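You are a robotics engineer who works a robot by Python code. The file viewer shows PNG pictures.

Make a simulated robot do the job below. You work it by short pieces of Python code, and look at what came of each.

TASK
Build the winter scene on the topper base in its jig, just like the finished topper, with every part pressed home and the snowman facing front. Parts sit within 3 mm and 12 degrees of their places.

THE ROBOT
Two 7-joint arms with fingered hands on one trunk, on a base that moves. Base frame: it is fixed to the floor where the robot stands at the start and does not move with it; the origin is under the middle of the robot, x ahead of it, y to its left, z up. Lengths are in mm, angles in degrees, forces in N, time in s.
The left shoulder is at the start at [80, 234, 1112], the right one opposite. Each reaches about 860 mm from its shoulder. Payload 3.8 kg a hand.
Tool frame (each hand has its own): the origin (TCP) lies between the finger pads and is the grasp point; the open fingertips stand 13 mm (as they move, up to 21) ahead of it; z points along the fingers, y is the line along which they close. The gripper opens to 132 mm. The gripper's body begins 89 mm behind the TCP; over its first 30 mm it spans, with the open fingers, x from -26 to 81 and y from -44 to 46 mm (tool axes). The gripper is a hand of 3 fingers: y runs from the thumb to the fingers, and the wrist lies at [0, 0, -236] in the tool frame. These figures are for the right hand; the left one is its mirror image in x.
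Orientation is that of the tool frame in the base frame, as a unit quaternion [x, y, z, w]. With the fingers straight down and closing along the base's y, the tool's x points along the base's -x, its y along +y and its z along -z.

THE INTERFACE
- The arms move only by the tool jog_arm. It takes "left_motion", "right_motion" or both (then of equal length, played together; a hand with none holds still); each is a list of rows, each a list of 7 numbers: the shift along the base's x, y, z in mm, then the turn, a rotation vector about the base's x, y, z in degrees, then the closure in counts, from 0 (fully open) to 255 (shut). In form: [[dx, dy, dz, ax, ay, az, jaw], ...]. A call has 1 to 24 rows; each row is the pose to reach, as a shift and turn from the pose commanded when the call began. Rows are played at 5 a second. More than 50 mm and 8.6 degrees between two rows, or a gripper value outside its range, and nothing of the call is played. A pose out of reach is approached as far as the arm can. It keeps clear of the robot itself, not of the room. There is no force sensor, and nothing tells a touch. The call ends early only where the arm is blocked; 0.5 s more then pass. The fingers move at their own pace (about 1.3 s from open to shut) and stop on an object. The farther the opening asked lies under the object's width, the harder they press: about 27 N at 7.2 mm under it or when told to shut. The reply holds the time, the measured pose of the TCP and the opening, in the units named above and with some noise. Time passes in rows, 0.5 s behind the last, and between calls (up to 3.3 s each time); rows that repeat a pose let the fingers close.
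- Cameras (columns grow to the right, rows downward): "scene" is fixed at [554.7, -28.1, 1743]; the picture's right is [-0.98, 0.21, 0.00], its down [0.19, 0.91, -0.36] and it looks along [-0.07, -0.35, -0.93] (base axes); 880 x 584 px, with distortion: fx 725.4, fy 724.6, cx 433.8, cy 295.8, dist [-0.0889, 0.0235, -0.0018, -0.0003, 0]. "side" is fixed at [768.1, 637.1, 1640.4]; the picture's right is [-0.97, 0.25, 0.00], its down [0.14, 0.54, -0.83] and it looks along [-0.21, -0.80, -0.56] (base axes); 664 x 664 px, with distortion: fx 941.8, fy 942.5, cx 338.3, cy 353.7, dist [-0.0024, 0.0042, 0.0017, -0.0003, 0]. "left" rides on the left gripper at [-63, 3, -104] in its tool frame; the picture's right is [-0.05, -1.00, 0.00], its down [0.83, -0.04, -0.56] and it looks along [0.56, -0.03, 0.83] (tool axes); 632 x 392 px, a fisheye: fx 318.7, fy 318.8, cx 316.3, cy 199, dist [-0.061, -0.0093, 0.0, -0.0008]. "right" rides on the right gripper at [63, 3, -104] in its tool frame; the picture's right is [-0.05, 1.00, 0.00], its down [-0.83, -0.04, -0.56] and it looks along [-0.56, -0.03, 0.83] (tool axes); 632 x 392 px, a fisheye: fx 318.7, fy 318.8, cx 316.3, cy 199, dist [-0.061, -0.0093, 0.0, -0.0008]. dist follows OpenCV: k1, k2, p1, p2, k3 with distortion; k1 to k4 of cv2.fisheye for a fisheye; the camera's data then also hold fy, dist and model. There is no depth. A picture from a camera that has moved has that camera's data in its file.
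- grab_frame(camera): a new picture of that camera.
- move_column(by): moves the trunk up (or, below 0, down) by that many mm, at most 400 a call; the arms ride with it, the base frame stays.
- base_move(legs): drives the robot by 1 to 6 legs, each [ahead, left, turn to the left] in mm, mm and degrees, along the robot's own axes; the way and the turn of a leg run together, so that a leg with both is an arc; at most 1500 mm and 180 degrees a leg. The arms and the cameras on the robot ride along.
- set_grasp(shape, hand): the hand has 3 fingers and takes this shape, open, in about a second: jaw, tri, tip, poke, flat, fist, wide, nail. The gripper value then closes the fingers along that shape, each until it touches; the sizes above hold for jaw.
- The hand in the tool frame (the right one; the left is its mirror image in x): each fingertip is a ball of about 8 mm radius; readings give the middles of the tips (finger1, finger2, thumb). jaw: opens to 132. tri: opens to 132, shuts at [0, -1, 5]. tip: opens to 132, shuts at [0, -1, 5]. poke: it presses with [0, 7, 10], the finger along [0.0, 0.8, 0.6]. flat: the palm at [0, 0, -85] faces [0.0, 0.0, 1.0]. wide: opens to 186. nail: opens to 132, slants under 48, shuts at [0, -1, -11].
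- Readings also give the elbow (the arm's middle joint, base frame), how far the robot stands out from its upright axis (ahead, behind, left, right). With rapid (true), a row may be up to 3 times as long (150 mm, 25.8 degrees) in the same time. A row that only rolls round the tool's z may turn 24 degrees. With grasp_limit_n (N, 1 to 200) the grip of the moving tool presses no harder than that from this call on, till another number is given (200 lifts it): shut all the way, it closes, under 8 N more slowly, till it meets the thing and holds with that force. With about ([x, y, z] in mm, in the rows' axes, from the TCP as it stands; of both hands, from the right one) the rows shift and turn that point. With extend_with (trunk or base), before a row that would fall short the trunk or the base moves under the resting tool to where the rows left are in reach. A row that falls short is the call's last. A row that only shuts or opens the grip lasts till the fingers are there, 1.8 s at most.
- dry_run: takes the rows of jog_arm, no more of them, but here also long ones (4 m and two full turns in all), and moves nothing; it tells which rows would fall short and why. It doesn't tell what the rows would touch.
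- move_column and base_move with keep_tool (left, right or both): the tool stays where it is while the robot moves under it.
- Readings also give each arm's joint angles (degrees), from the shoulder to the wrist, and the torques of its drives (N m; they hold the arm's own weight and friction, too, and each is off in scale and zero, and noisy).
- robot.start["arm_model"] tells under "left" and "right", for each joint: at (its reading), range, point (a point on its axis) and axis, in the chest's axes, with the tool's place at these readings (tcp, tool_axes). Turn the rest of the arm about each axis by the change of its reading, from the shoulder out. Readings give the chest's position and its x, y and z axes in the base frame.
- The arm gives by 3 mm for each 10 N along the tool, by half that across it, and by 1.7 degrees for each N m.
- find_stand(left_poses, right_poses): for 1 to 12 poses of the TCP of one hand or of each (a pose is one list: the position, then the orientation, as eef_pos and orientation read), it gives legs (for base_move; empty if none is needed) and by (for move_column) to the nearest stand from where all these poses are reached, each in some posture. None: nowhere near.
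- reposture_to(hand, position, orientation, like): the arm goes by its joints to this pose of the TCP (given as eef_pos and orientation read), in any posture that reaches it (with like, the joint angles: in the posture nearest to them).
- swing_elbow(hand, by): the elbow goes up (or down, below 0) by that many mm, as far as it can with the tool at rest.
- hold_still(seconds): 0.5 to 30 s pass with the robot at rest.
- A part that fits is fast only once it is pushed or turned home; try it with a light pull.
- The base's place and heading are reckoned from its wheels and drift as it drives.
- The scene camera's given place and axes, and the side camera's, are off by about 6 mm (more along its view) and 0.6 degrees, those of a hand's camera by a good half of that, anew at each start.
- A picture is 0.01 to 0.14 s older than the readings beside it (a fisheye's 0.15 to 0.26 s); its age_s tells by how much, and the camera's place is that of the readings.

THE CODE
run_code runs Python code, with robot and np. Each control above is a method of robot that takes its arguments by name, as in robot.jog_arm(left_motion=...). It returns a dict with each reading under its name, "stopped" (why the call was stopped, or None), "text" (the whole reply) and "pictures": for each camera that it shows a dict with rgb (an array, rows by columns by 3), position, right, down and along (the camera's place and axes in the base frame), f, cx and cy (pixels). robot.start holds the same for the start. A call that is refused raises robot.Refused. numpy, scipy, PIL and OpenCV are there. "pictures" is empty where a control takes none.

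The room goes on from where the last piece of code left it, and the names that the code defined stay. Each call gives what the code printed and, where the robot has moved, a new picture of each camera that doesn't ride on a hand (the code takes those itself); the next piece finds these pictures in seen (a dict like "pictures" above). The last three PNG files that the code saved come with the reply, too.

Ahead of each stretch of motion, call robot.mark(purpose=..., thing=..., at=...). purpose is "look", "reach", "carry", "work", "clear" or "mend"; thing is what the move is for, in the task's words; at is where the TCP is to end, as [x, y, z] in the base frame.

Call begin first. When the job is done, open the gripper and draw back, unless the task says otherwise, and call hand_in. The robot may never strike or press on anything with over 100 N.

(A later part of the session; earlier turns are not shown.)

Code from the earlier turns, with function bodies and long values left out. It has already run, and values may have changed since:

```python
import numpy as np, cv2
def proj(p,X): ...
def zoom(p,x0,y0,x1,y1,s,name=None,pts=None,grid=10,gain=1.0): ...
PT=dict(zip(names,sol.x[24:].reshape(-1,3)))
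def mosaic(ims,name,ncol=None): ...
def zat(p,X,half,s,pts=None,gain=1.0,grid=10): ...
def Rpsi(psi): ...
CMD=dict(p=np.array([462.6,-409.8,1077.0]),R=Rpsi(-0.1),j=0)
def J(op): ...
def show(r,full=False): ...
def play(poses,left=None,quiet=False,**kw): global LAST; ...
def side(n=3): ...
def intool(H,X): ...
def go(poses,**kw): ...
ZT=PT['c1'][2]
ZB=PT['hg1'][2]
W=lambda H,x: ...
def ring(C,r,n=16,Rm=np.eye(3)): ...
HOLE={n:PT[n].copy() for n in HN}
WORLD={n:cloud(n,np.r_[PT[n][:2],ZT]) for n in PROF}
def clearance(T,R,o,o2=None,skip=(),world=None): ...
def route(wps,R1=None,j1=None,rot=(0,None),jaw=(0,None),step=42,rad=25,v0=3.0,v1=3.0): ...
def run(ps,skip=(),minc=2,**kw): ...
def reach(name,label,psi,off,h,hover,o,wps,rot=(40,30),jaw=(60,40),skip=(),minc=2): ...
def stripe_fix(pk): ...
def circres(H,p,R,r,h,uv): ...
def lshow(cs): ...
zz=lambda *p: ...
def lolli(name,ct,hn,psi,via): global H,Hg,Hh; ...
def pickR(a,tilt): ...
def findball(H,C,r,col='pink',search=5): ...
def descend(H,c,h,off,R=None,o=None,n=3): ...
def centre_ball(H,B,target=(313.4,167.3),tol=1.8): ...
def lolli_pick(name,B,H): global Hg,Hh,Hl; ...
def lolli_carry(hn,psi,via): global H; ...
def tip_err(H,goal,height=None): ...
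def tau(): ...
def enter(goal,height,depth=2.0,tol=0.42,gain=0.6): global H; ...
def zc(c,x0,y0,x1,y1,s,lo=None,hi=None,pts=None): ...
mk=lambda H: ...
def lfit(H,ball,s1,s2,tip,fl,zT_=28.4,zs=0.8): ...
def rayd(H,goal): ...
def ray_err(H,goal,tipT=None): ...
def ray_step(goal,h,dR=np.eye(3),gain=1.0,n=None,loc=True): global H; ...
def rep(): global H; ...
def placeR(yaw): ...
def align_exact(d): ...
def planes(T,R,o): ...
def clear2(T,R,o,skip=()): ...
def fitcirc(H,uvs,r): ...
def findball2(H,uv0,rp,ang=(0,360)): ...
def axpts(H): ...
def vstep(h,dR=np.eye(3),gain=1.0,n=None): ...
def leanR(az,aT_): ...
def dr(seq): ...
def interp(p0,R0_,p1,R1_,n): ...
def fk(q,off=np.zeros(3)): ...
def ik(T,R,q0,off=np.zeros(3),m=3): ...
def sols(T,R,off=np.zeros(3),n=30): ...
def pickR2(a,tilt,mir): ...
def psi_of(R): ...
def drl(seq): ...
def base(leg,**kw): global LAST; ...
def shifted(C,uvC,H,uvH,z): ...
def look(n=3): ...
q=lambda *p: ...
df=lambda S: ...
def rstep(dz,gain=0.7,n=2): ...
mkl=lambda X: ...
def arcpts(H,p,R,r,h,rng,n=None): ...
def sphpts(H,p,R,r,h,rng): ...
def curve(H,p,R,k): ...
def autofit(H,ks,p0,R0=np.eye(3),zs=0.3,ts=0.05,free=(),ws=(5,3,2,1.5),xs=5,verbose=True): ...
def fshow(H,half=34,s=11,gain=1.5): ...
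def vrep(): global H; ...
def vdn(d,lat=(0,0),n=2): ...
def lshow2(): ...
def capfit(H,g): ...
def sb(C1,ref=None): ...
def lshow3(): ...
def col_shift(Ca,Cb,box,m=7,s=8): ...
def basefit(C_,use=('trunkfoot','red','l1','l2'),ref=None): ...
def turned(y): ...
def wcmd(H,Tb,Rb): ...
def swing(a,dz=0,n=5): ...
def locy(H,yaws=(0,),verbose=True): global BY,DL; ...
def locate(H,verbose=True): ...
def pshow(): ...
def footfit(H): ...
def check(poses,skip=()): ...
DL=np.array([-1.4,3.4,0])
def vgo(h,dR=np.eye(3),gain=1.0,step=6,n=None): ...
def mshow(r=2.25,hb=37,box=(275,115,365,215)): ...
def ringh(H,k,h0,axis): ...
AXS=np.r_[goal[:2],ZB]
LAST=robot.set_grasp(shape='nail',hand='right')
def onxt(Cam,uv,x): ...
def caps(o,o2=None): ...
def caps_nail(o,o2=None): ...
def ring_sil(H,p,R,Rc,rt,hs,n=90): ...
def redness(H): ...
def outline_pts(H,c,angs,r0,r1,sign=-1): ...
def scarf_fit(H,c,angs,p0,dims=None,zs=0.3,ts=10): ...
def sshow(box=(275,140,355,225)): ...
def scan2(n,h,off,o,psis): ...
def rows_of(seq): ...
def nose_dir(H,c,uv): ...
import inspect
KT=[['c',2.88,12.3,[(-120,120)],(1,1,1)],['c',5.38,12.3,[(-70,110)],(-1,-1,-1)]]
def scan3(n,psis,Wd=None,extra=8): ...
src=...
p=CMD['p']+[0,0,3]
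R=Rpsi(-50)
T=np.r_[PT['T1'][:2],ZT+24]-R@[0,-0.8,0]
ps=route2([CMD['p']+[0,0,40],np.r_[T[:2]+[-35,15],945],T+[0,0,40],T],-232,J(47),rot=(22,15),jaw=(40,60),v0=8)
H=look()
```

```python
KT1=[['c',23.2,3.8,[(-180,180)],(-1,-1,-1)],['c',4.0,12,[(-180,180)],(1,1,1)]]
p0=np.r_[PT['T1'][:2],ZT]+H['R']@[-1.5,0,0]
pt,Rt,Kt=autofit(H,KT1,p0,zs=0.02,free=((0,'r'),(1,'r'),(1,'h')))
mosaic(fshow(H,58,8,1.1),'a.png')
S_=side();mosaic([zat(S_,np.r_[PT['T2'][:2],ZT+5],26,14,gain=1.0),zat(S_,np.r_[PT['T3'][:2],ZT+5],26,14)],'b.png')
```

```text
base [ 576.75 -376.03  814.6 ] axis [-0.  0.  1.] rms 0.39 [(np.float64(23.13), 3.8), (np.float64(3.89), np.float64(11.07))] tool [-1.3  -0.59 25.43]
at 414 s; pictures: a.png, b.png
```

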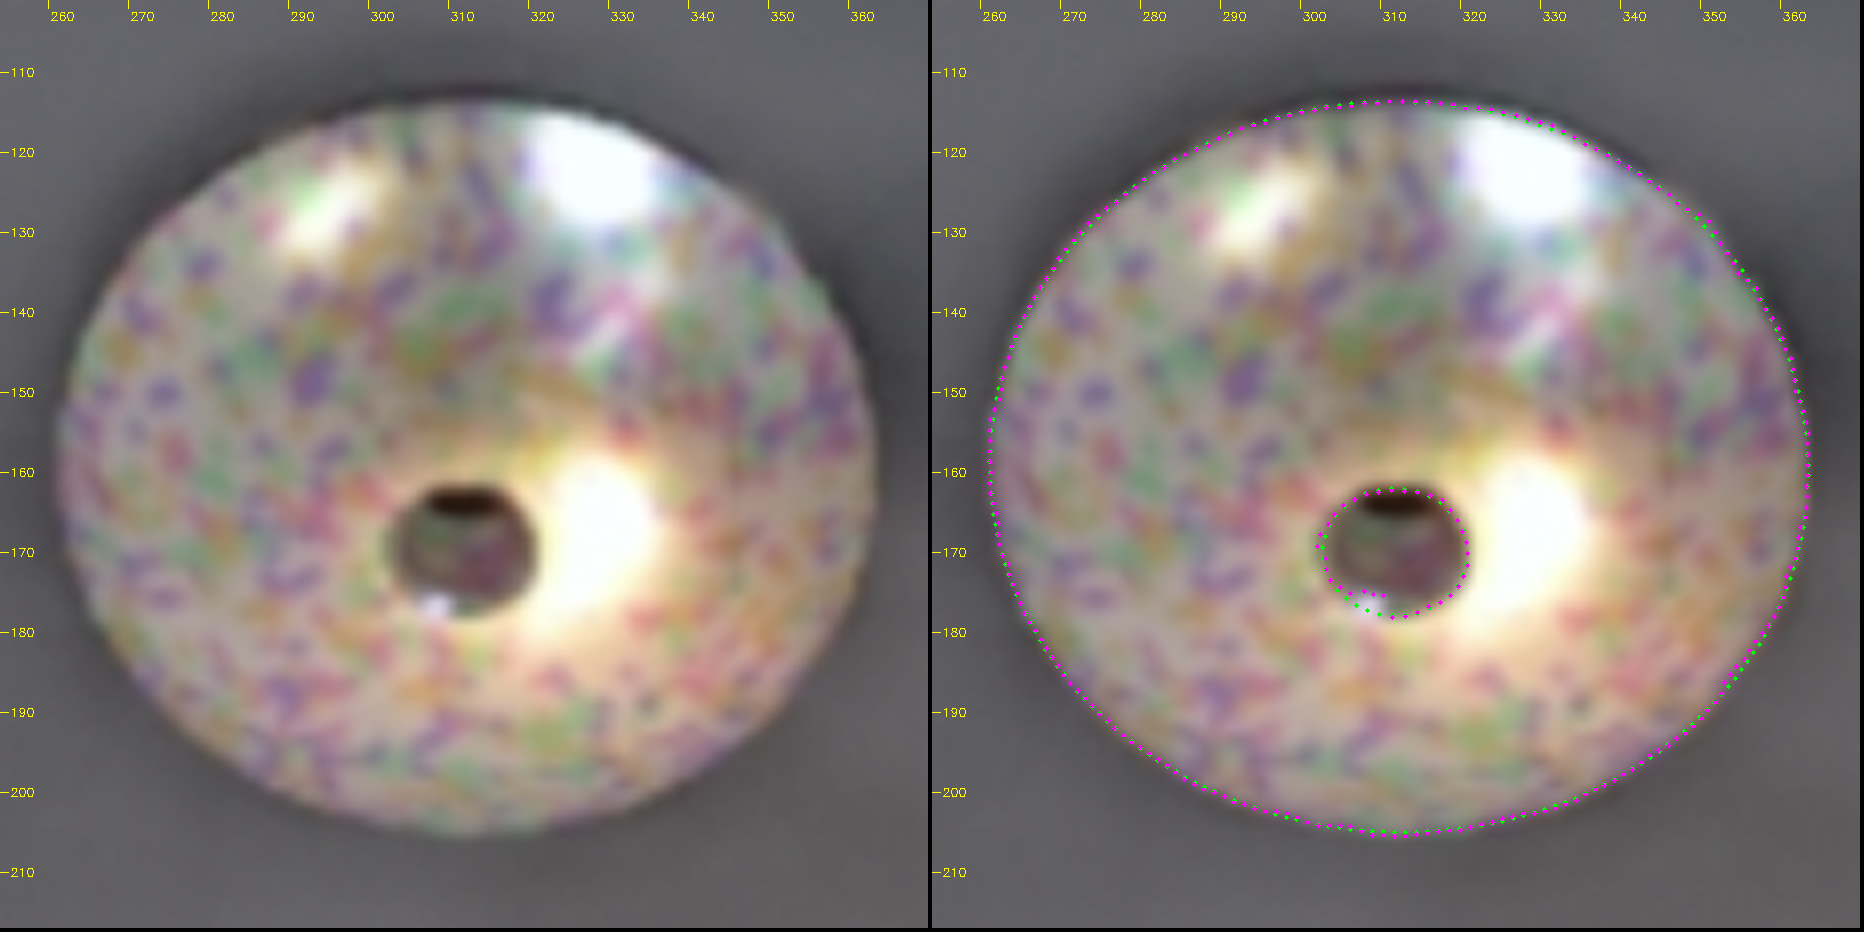

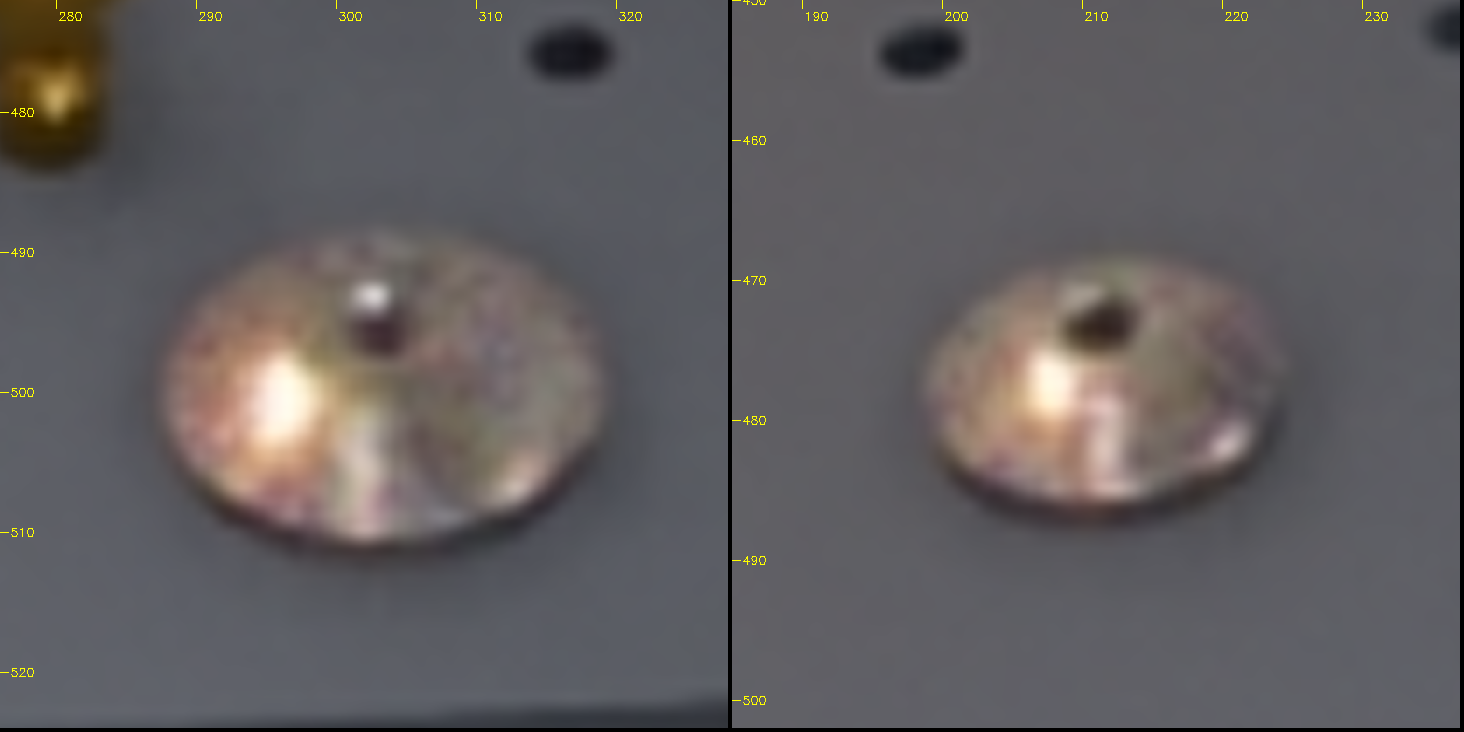

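```python
robot.mark(purpose="reach",thing="largest tree tier",at=[float(pt[0]),float(pt[1]),ZT-2])
H=descend(H,pt,-2.0,[0,-0.2],n=4)
show(LAST)
pt1,Rt1,_=autofit(H,Kt,pt,zs=0.3)
mosaic(fshow(H,75,6,1.1),'a.png')
```

```text
t 415.6 stop None pos [577.8, -365.4, 813.2] err [1.4 9.8 0.6] rot [ 0.04  0.36 -0.05] open 43.9
   tips [[13.0, 30.6, -11.5], [-12.0, 30.7, -10.1], [-0.1, -32.1, -11.4]] elbow [458.1, -95.9, 1104.5] q [119.0, 0.6, 116.3, 96.1, 91.2, 80.1, 68.6] tau [16.61, 3.12, -5.99, 1.43, 0.16, -0.17, -0.05]
base [ 576.52 -375.44  814.44] axis [-0.  0.  1.] rms 0.51  tool [-0.35 -0.33 -0.9 ]
at 416 s; pictures: scene, side, a.png
```

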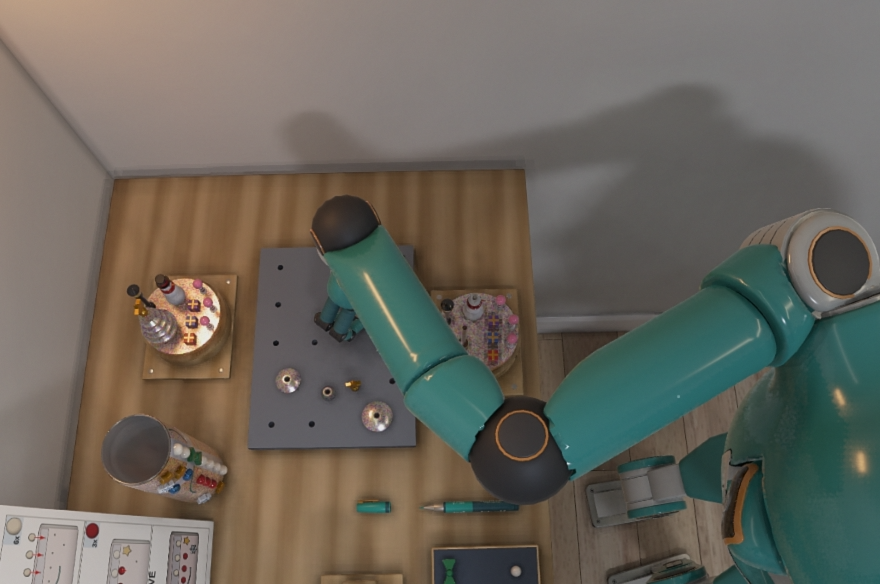

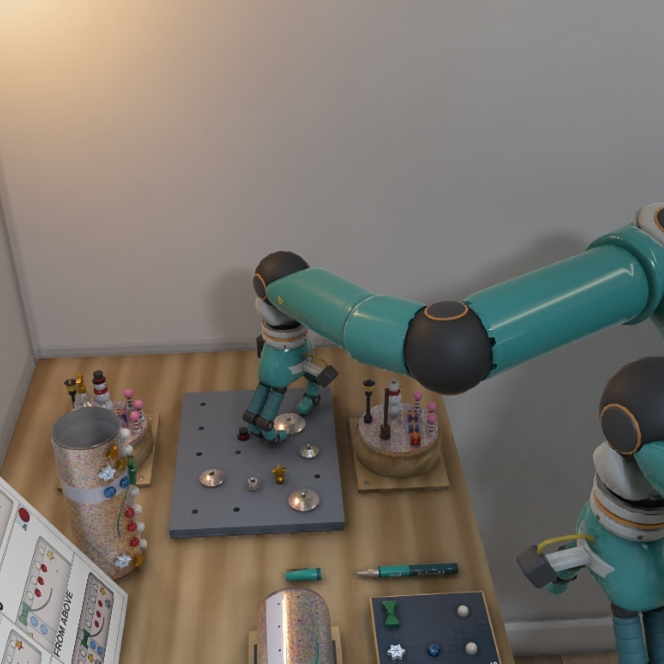

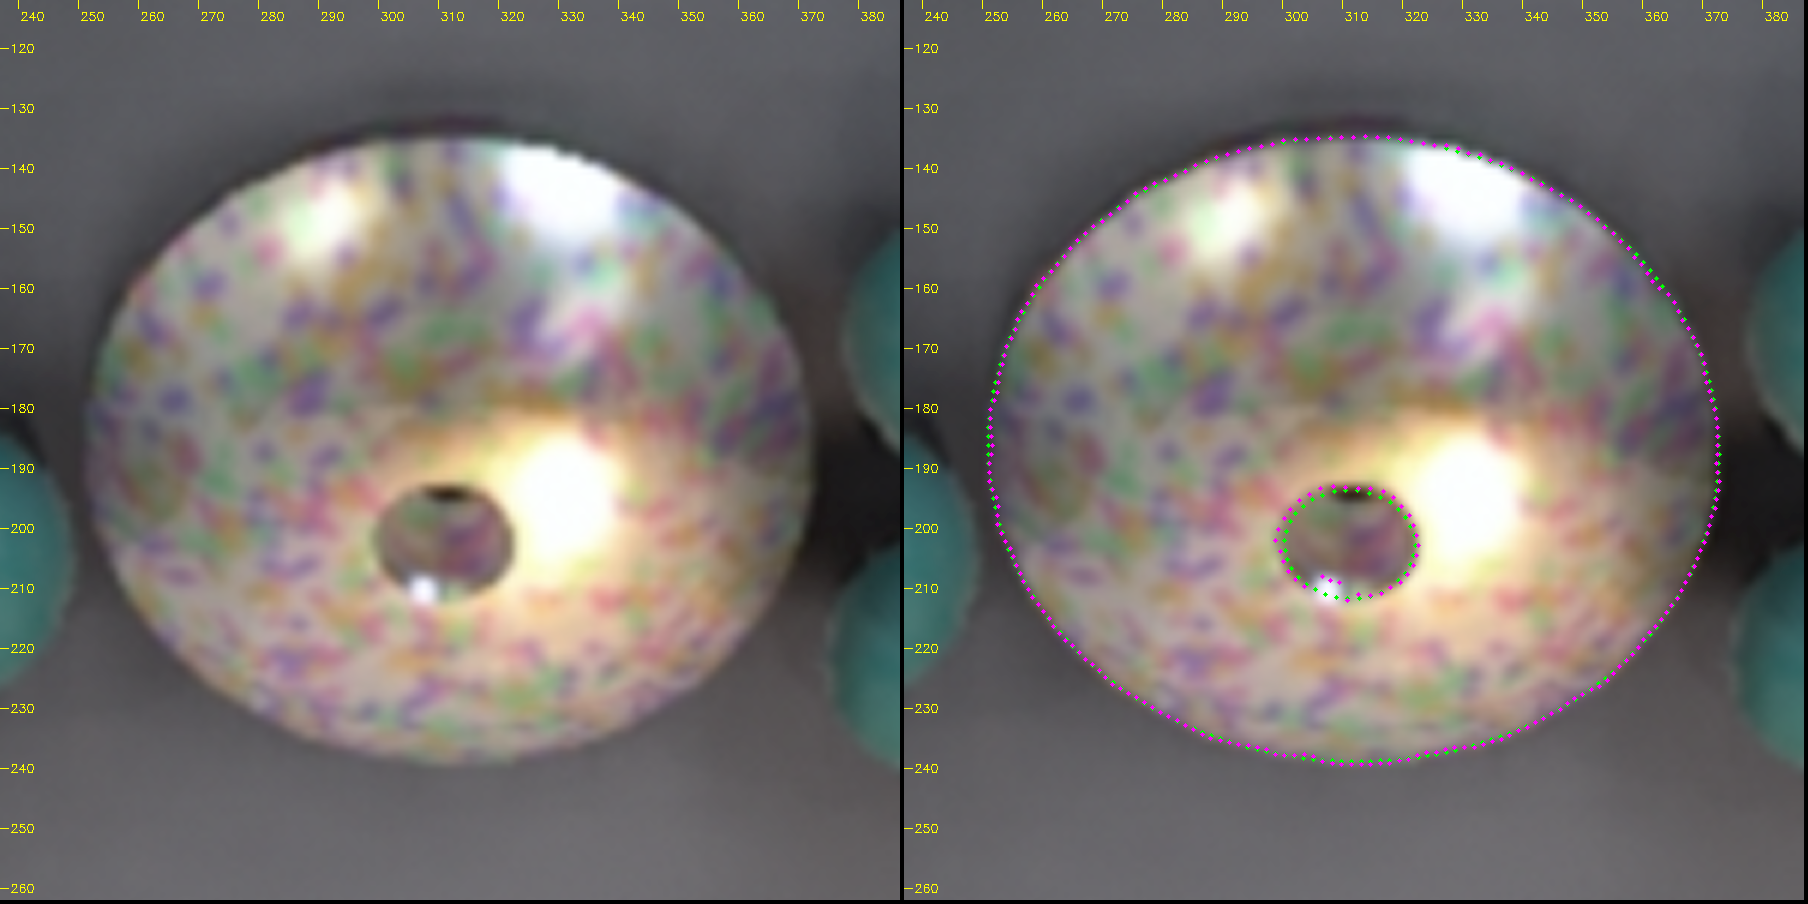

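```python
p=CMD['p']-[0,0,1.3];R=CMD['R']
play([(p,R,CMD['j']),(p,R,255),(p,R,255)],grasp_limit_n=5)
H1=look()
robot.mark(purpose="carry",thing="largest tree tier",at=(HOLE['htree']+[0,0,14]).round(1).tolist())
play([(p+[0,0,z],R,255) for z in(4,11,19)])
H=look();Hg=H
pg,Rg,_=autofit(H,Kt,W(H,np.array([-0.3,-0.3,-2.0])),zs=2,ts=4,ws=(8,5,3,2,1.5))
mosaic([zoom(H1,236,110,386,260,6,gain=1.1)]+fshow(H,75,6,1.1)[1:],'a.png')
```

```text
t 416.7 stop None pos [577.7, -365.3, 813.9] err [1.3 9.9 2.6] rot [ 0.04  0.36 -0.05] open 38.4
   tips [[11.9, 27.0, -10.9], [-12.2, 27.5, -10.5], [-0.1, -27.3, -11.9]] elbow [459.3, -98.9, 1103.3] q [118.9, 0.8, 116.3, 95.7, 91.3, 80.0, 68.7] tau [15.07, 3.0, -5.16, 1.63, -0.12, -0.13, -0.03]
t 417.7 stop None pos [576.9, -364.8, 830.6] err [ 0.5 10.4  0.3] rot [-0.01  0.51 -0.16] open 37.6
   tips [[11.9, 27.0, -10.9], [-12.2, 27.5, -10.5], [-0.1, -27.3, -11.9]] elbow [456.3, -95.6, 1110.0] q [120.3, 0.8, 115.2, 96.5, 89.9, 81.5, 68.5] tau [17.29, 3.31, -6.77, 1.35, -0.02, 0.02, -0.13]
base [ 576.42 -373.6   831.69] axis [-0.007  0.018  1.   ] rms 0.79  tool [ 0.52  1.56 -1.41]
at 418 s; pictures: scene, side, a.png
```

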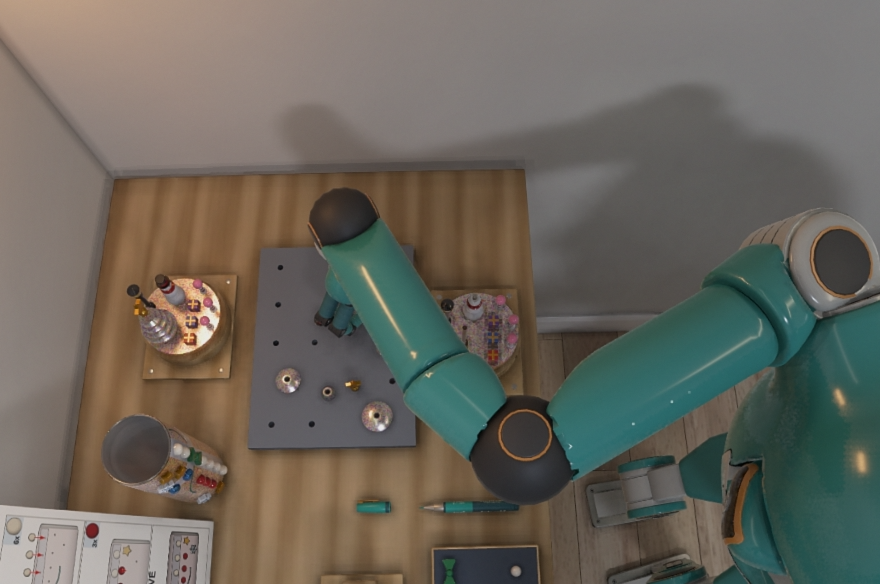

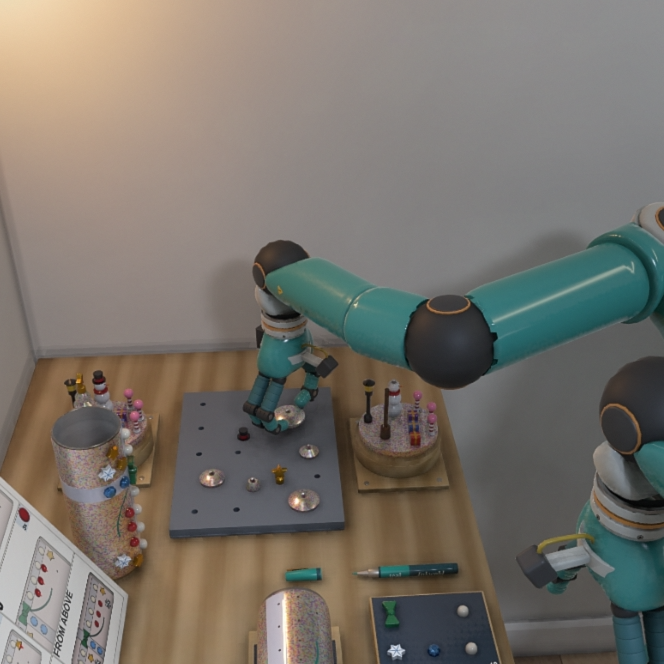

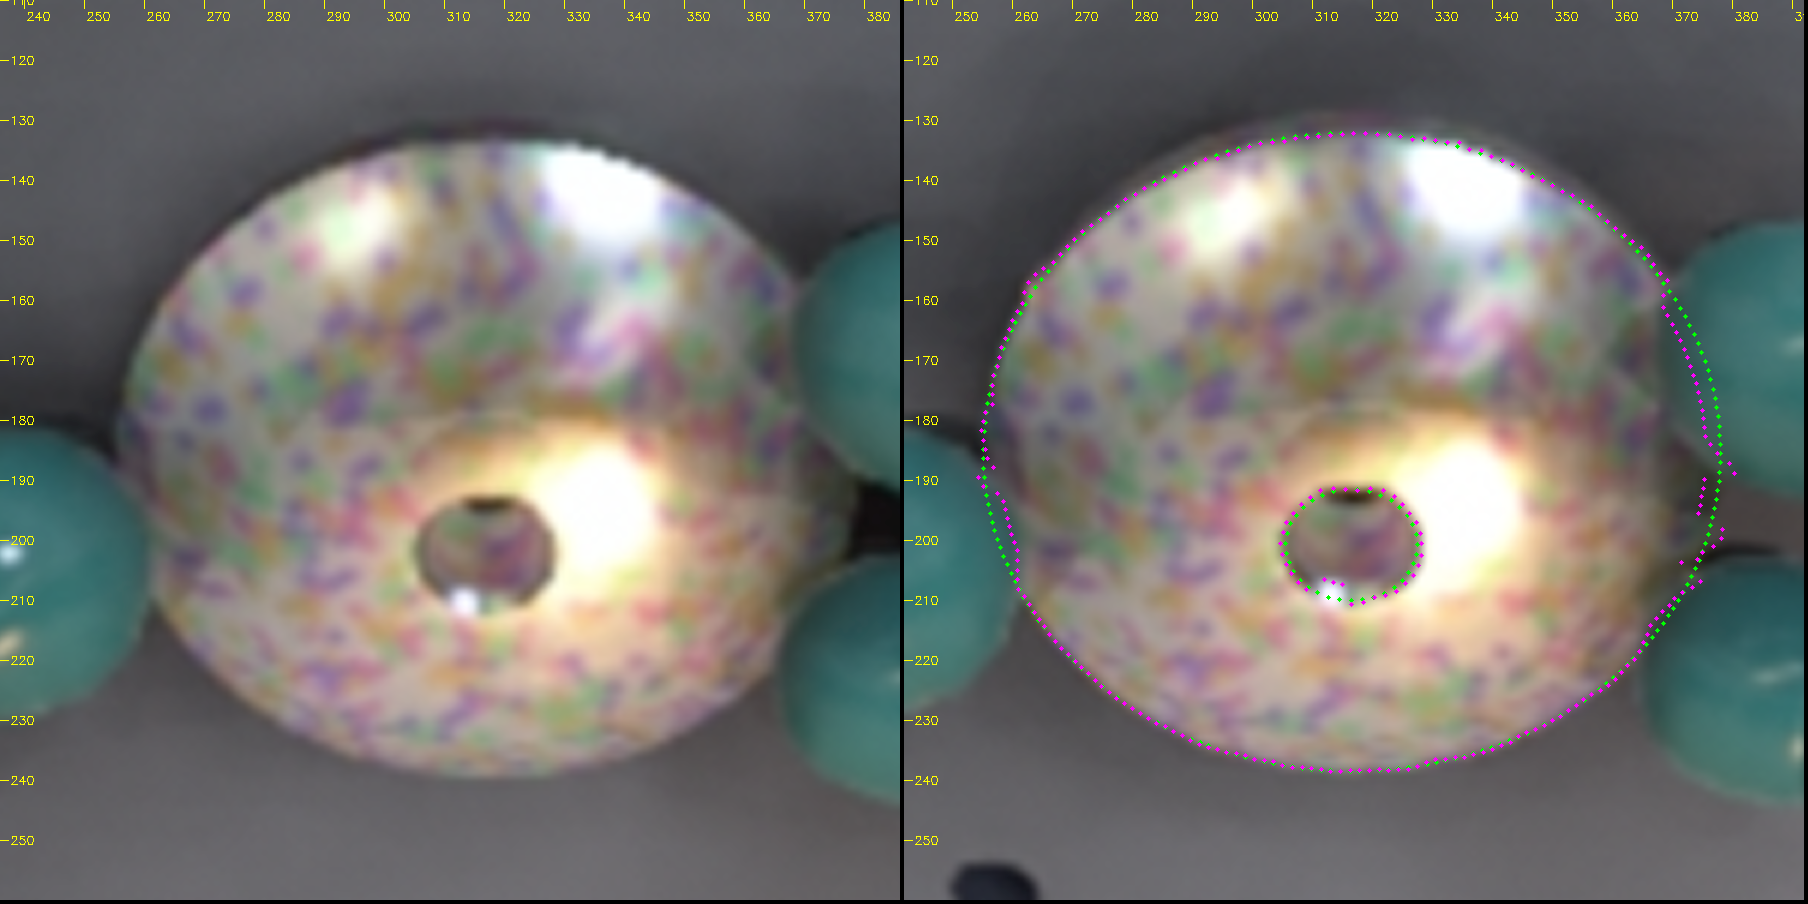

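```python
botT=intool(H,pg)[0];WORLD.pop('T1')
AXT=HOLE['htree'].copy();AXT[2]=ZB;print(AXT,WORLD['trunk'][-8:].mean(0))
goal=AXT+[0,0,78.4];R=Rpsi(-63)
T=goal-DL*[1,1,0]+[0,0,42]-R@botT
ps=route([CMD['p']+[0,0,60],np.r_[T[:2]+[55,-48],972],T],R,rot=(30,30),v0=6,step=36)
run(ps,skip=('trunk',))
H=locate(look());Hhov=H
KT1h=[['c',Kt[0][1],3.8,[(-55,60),(125,240)],(-1,-1,-1)],['c',3.95,11.07,[(-180,180)],(1,1,1)]]
ph,Rh,_=autofit(H,KT1h,W(H,botT),H['R']@Hg['R'].T@Rg,zs=0.6,ts=3)
mosaic(fshow(H,75,6,1.1)[1:]+[zoom(H,280,50,350,150,9,gain=1.5,pts=proj(H,np.vstack([ring(goal-[0,0,2.8],2.85,8),ring(AXT+[0,0,15],6.5,8)])))],'a.png')
```

```text
[ 463.20746547 -277.7321713   848.0573286 ] [ 463.20746547 -278.29508781  924.42092734]
clear (25.1, 'hat') rows 11
t 420.2 stop None pos [464.3, -273.7, 968.2] err [0.8 8.6 1.2] rot [-0.11  0.47  0.07] open 37.6
   tips [[11.9, 27.0, -10.9], [-12.2, 27.5, -10.5], [-0.1, -27.3, -11.9]] elbow [382.4, 12.8, 1182.6] q [140.4, -17.2, 105.9, 126.3, 73.9, 92.8, 73.4] tau [12.98, 4.0, -5.79, -0.08, 0.03, 0.02, -0.05]
locate [ 0.43 -0.33  0.35 -0.    0.01  0.1 ] px 20675 ncc 0.83
base yaw -1.8
base [ 462.73 -278.46  969.72] axis [0.006 0.022 1.   ] rms 0.8  tool [ 0.38  1.67 -1.25]
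at 420 s; pictures: scene, side, a.png
```

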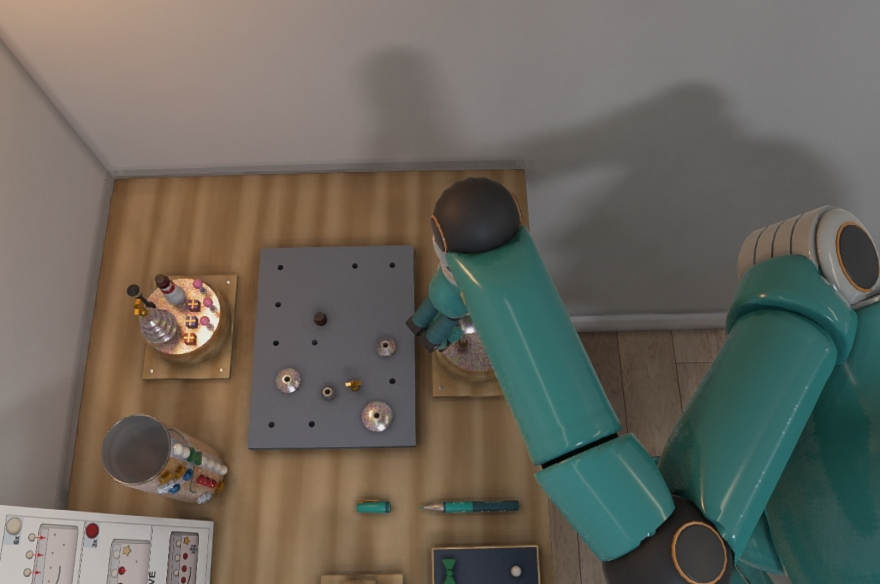

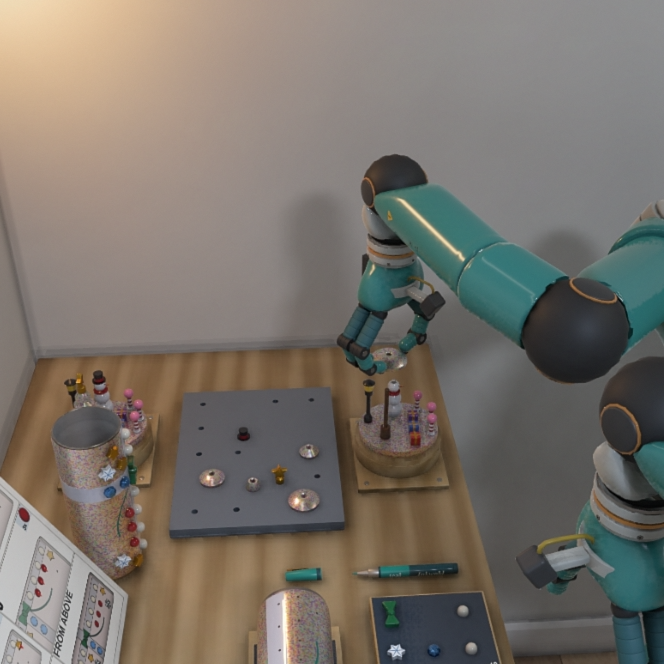

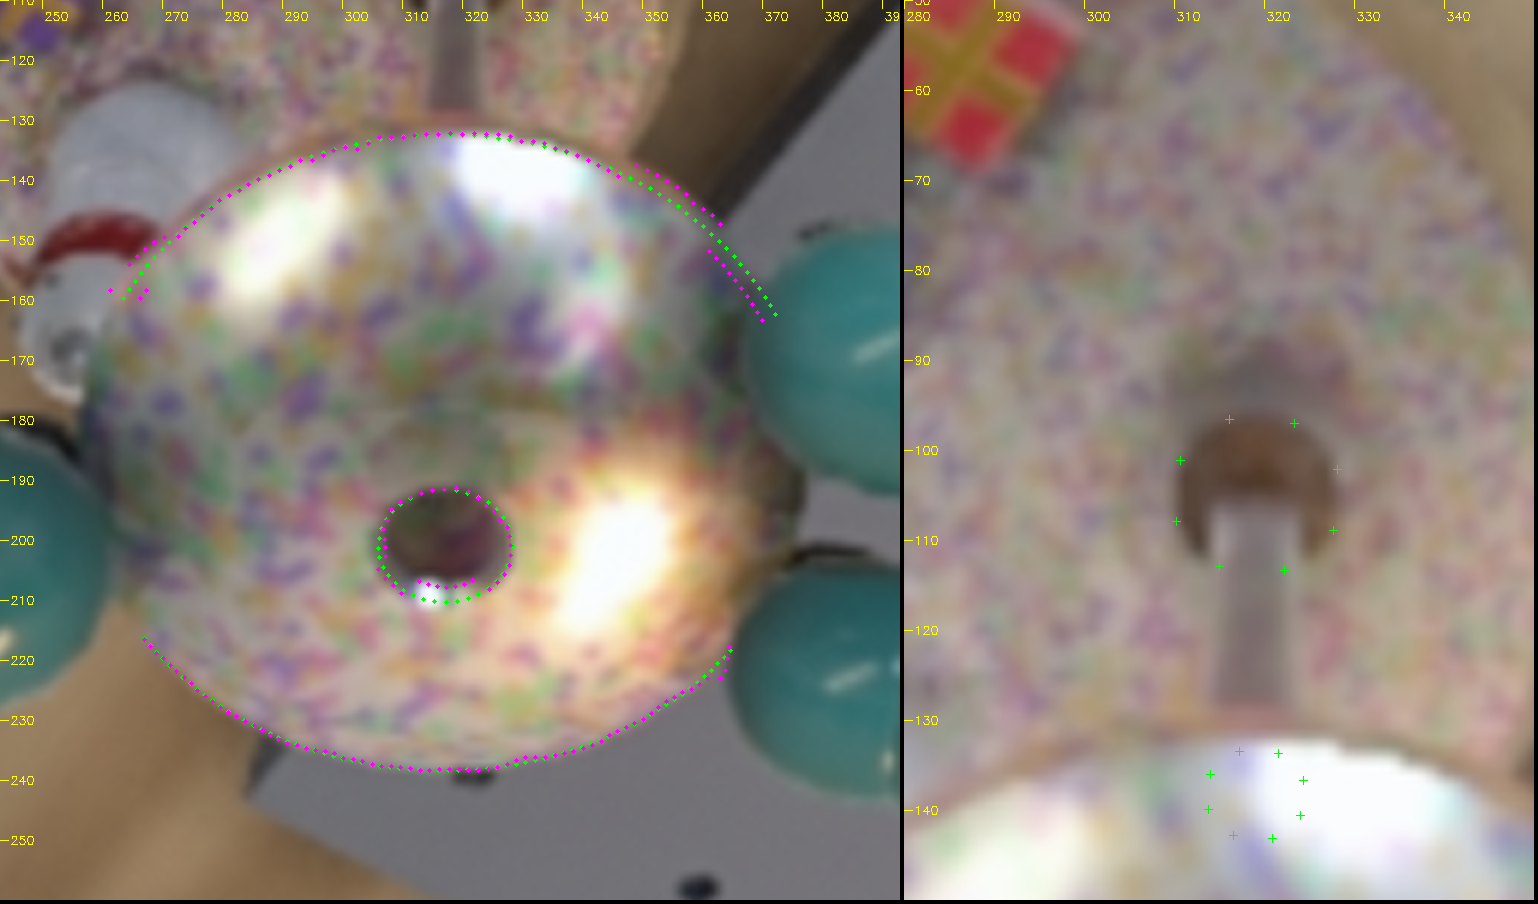

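```python
botT=np.array([0.45,1.6,-1.35]);BOX=[(285,160,335,215)]
goal=AXT+[0,0,78.4]+H['R']@[0,-0.15,0]
e,s=vgo(2,align_exact(-Rh[:,2]),step=12)
if np.hypot(*e[:2])<1.2 and s<0.5:
    e,s=vgo(-6,n=3)
sshow((275,150,355,230))
```

```text
err [-0.58  1.32  2.11] slip [(0.0, 0.0)] tau [13.34 -5.66] lag [-2.6  4.   1.3] rawz lag 1.1
at 422 s; pictures: scene, side, a.png
```

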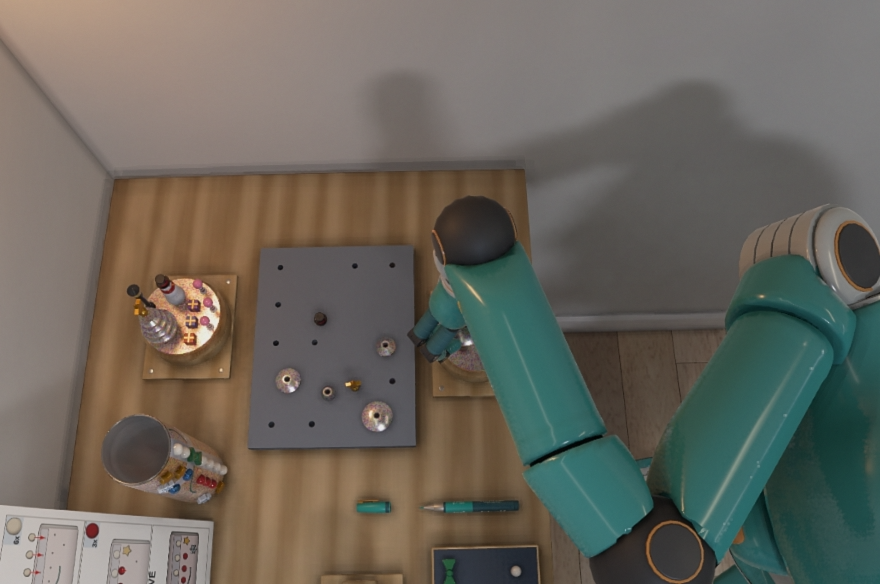

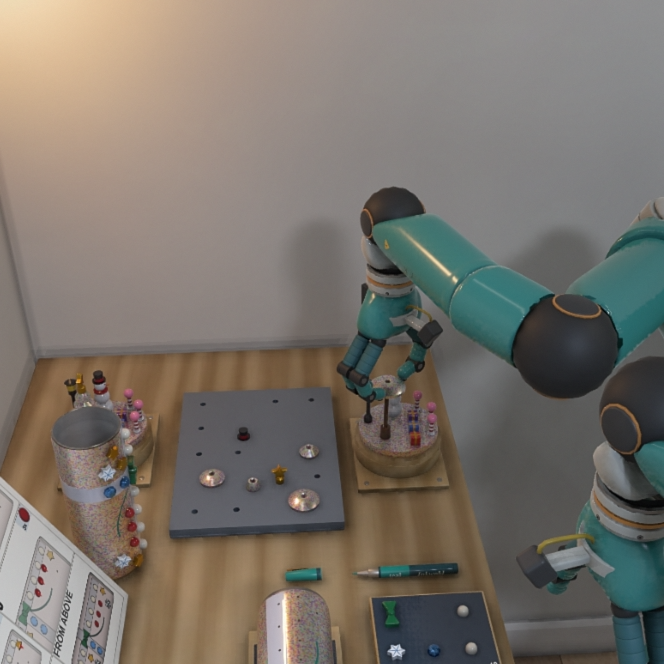

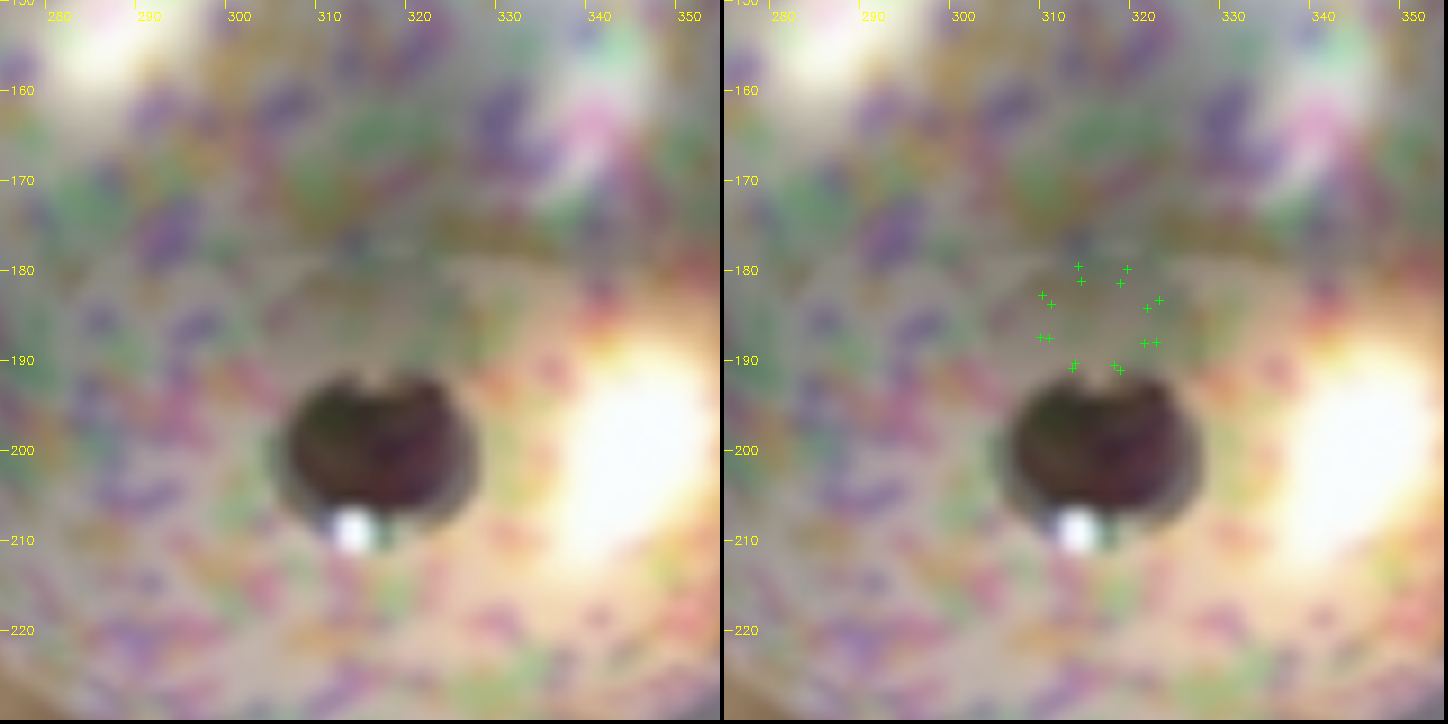

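```python
d=(goal-W(H,botT))[:2];p=CMD['p'].copy();R=CMD['R']
play([(p+[d[0]*.8,d[1]*.8,-0.6],R,255),(p+[d[0],d[1],-2],R,255),(p+[d[0],d[1],-5],R,255),(p+[d[0],d[1],-8],R,255)],quiet=True)
e,s=vrep()
sshow((275,150,355,230))
```

```text
err [ 0.48  0.29 -6.46] slip [(0.0, 0.0)] tau [13.24 -5.24] lag [-2.1  4.3  0.8] rawz lag 1.3
at 423 s; pictures: scene, side, a.png
```

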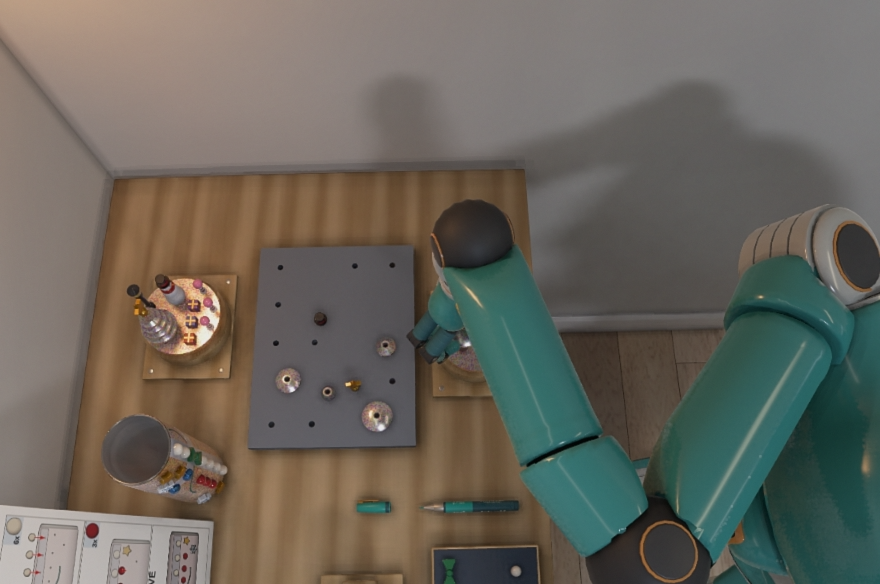

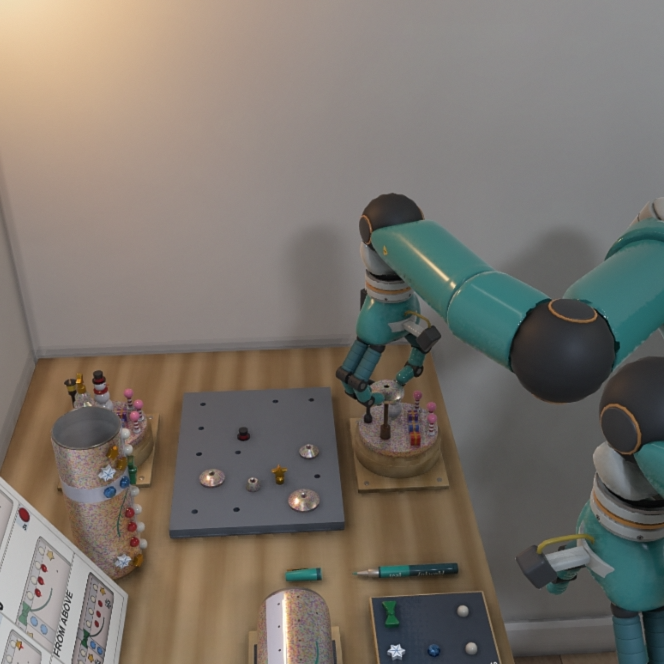

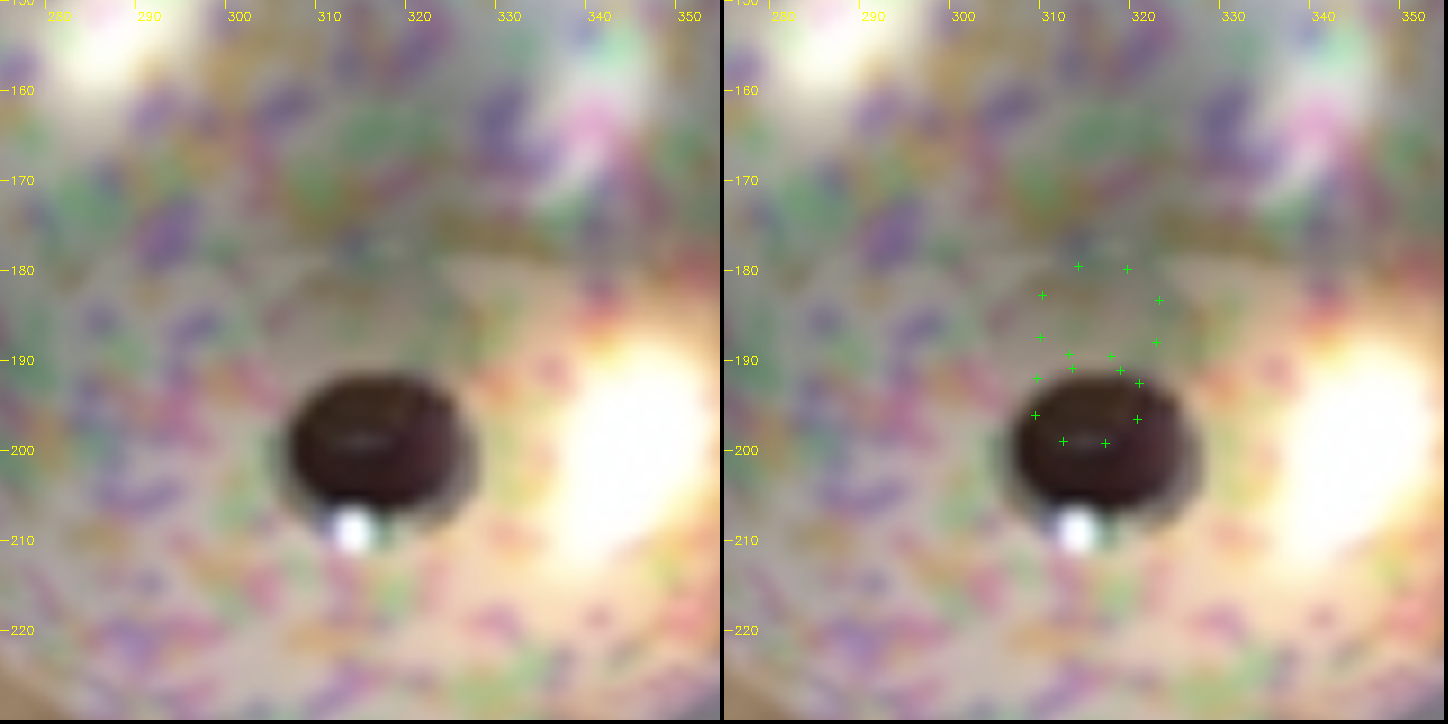

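```python
e,s=vgo(-30,gain=0.8,step=8)
print(clearance(H['T']-[0,0,33],H['R'],38,skip=('trunk',)))
mosaic([zoom(H,150,40,480,300,4,gain=1.2)],'a.png')
```

```text
err [  0.52   0.26 -31.36] slip [(0.0, 0.0)] tau [12.99 -5.33] lag [-1.7  4.5 -0.3] rawz lag -0.3
(6.4, 'purple')
at 424 s; pictures: scene, side, a.png
```

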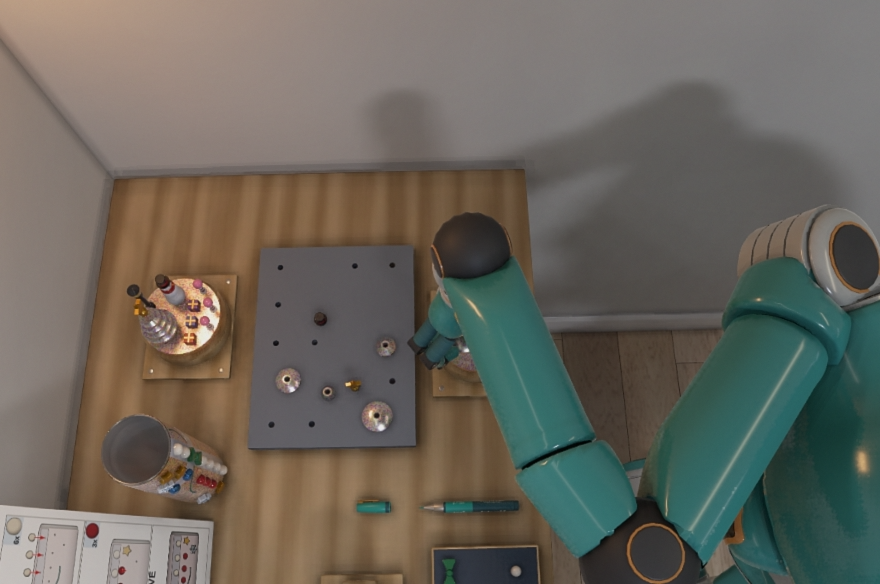

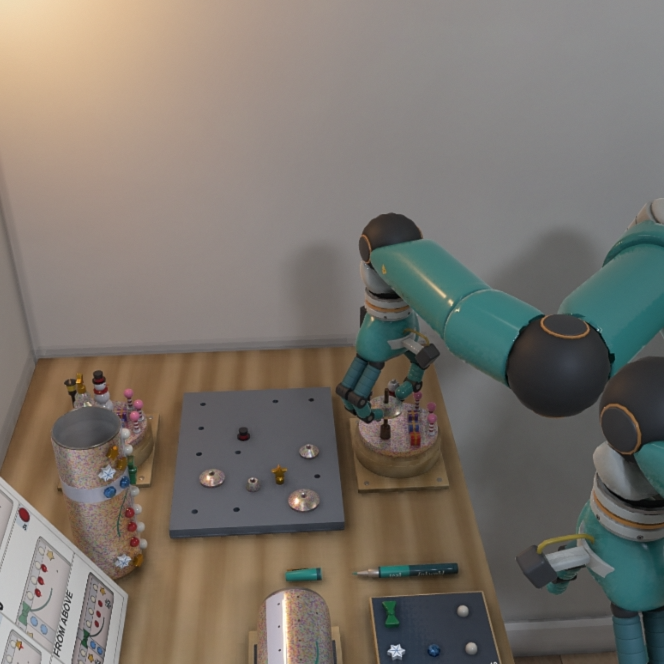

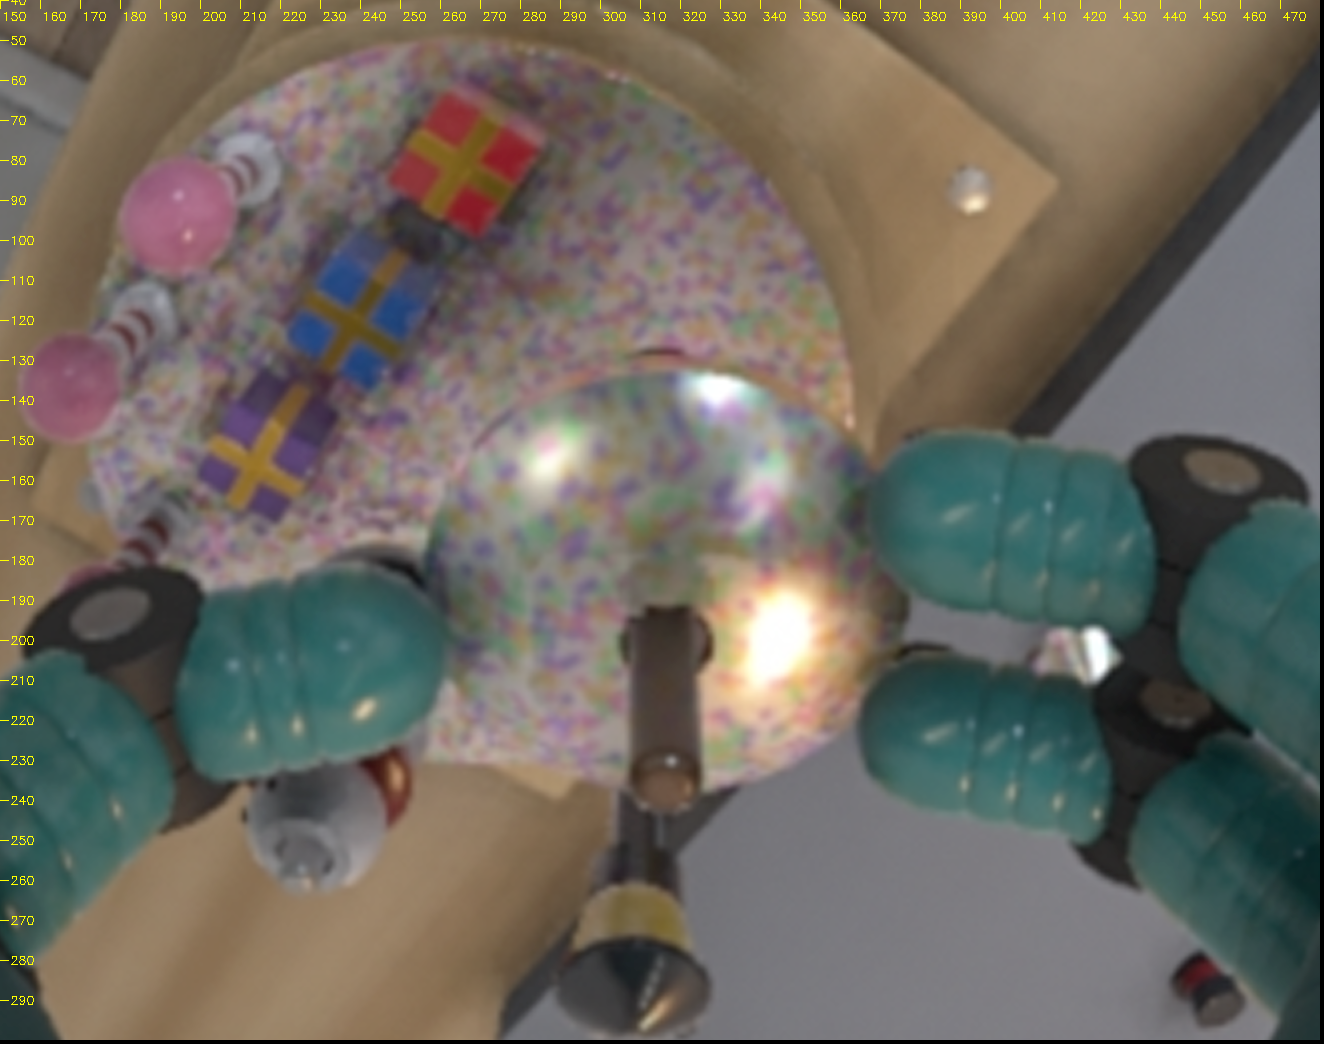

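```python
Hd1=H
e,s=vgo(-59,gain=0.9,step=9)
mosaic([zoom(H,150,60,480,330,4,gain=1.2)],'a.png')
```

```text
err [ -0.72   0.35 -58.32] slip [(0.0, 0.0)] tau [13.03 -5.17] lag [-2.5  4.9  0.4] rawz lag 0.4
at 425 s; pictures: scene, side, a.png
```

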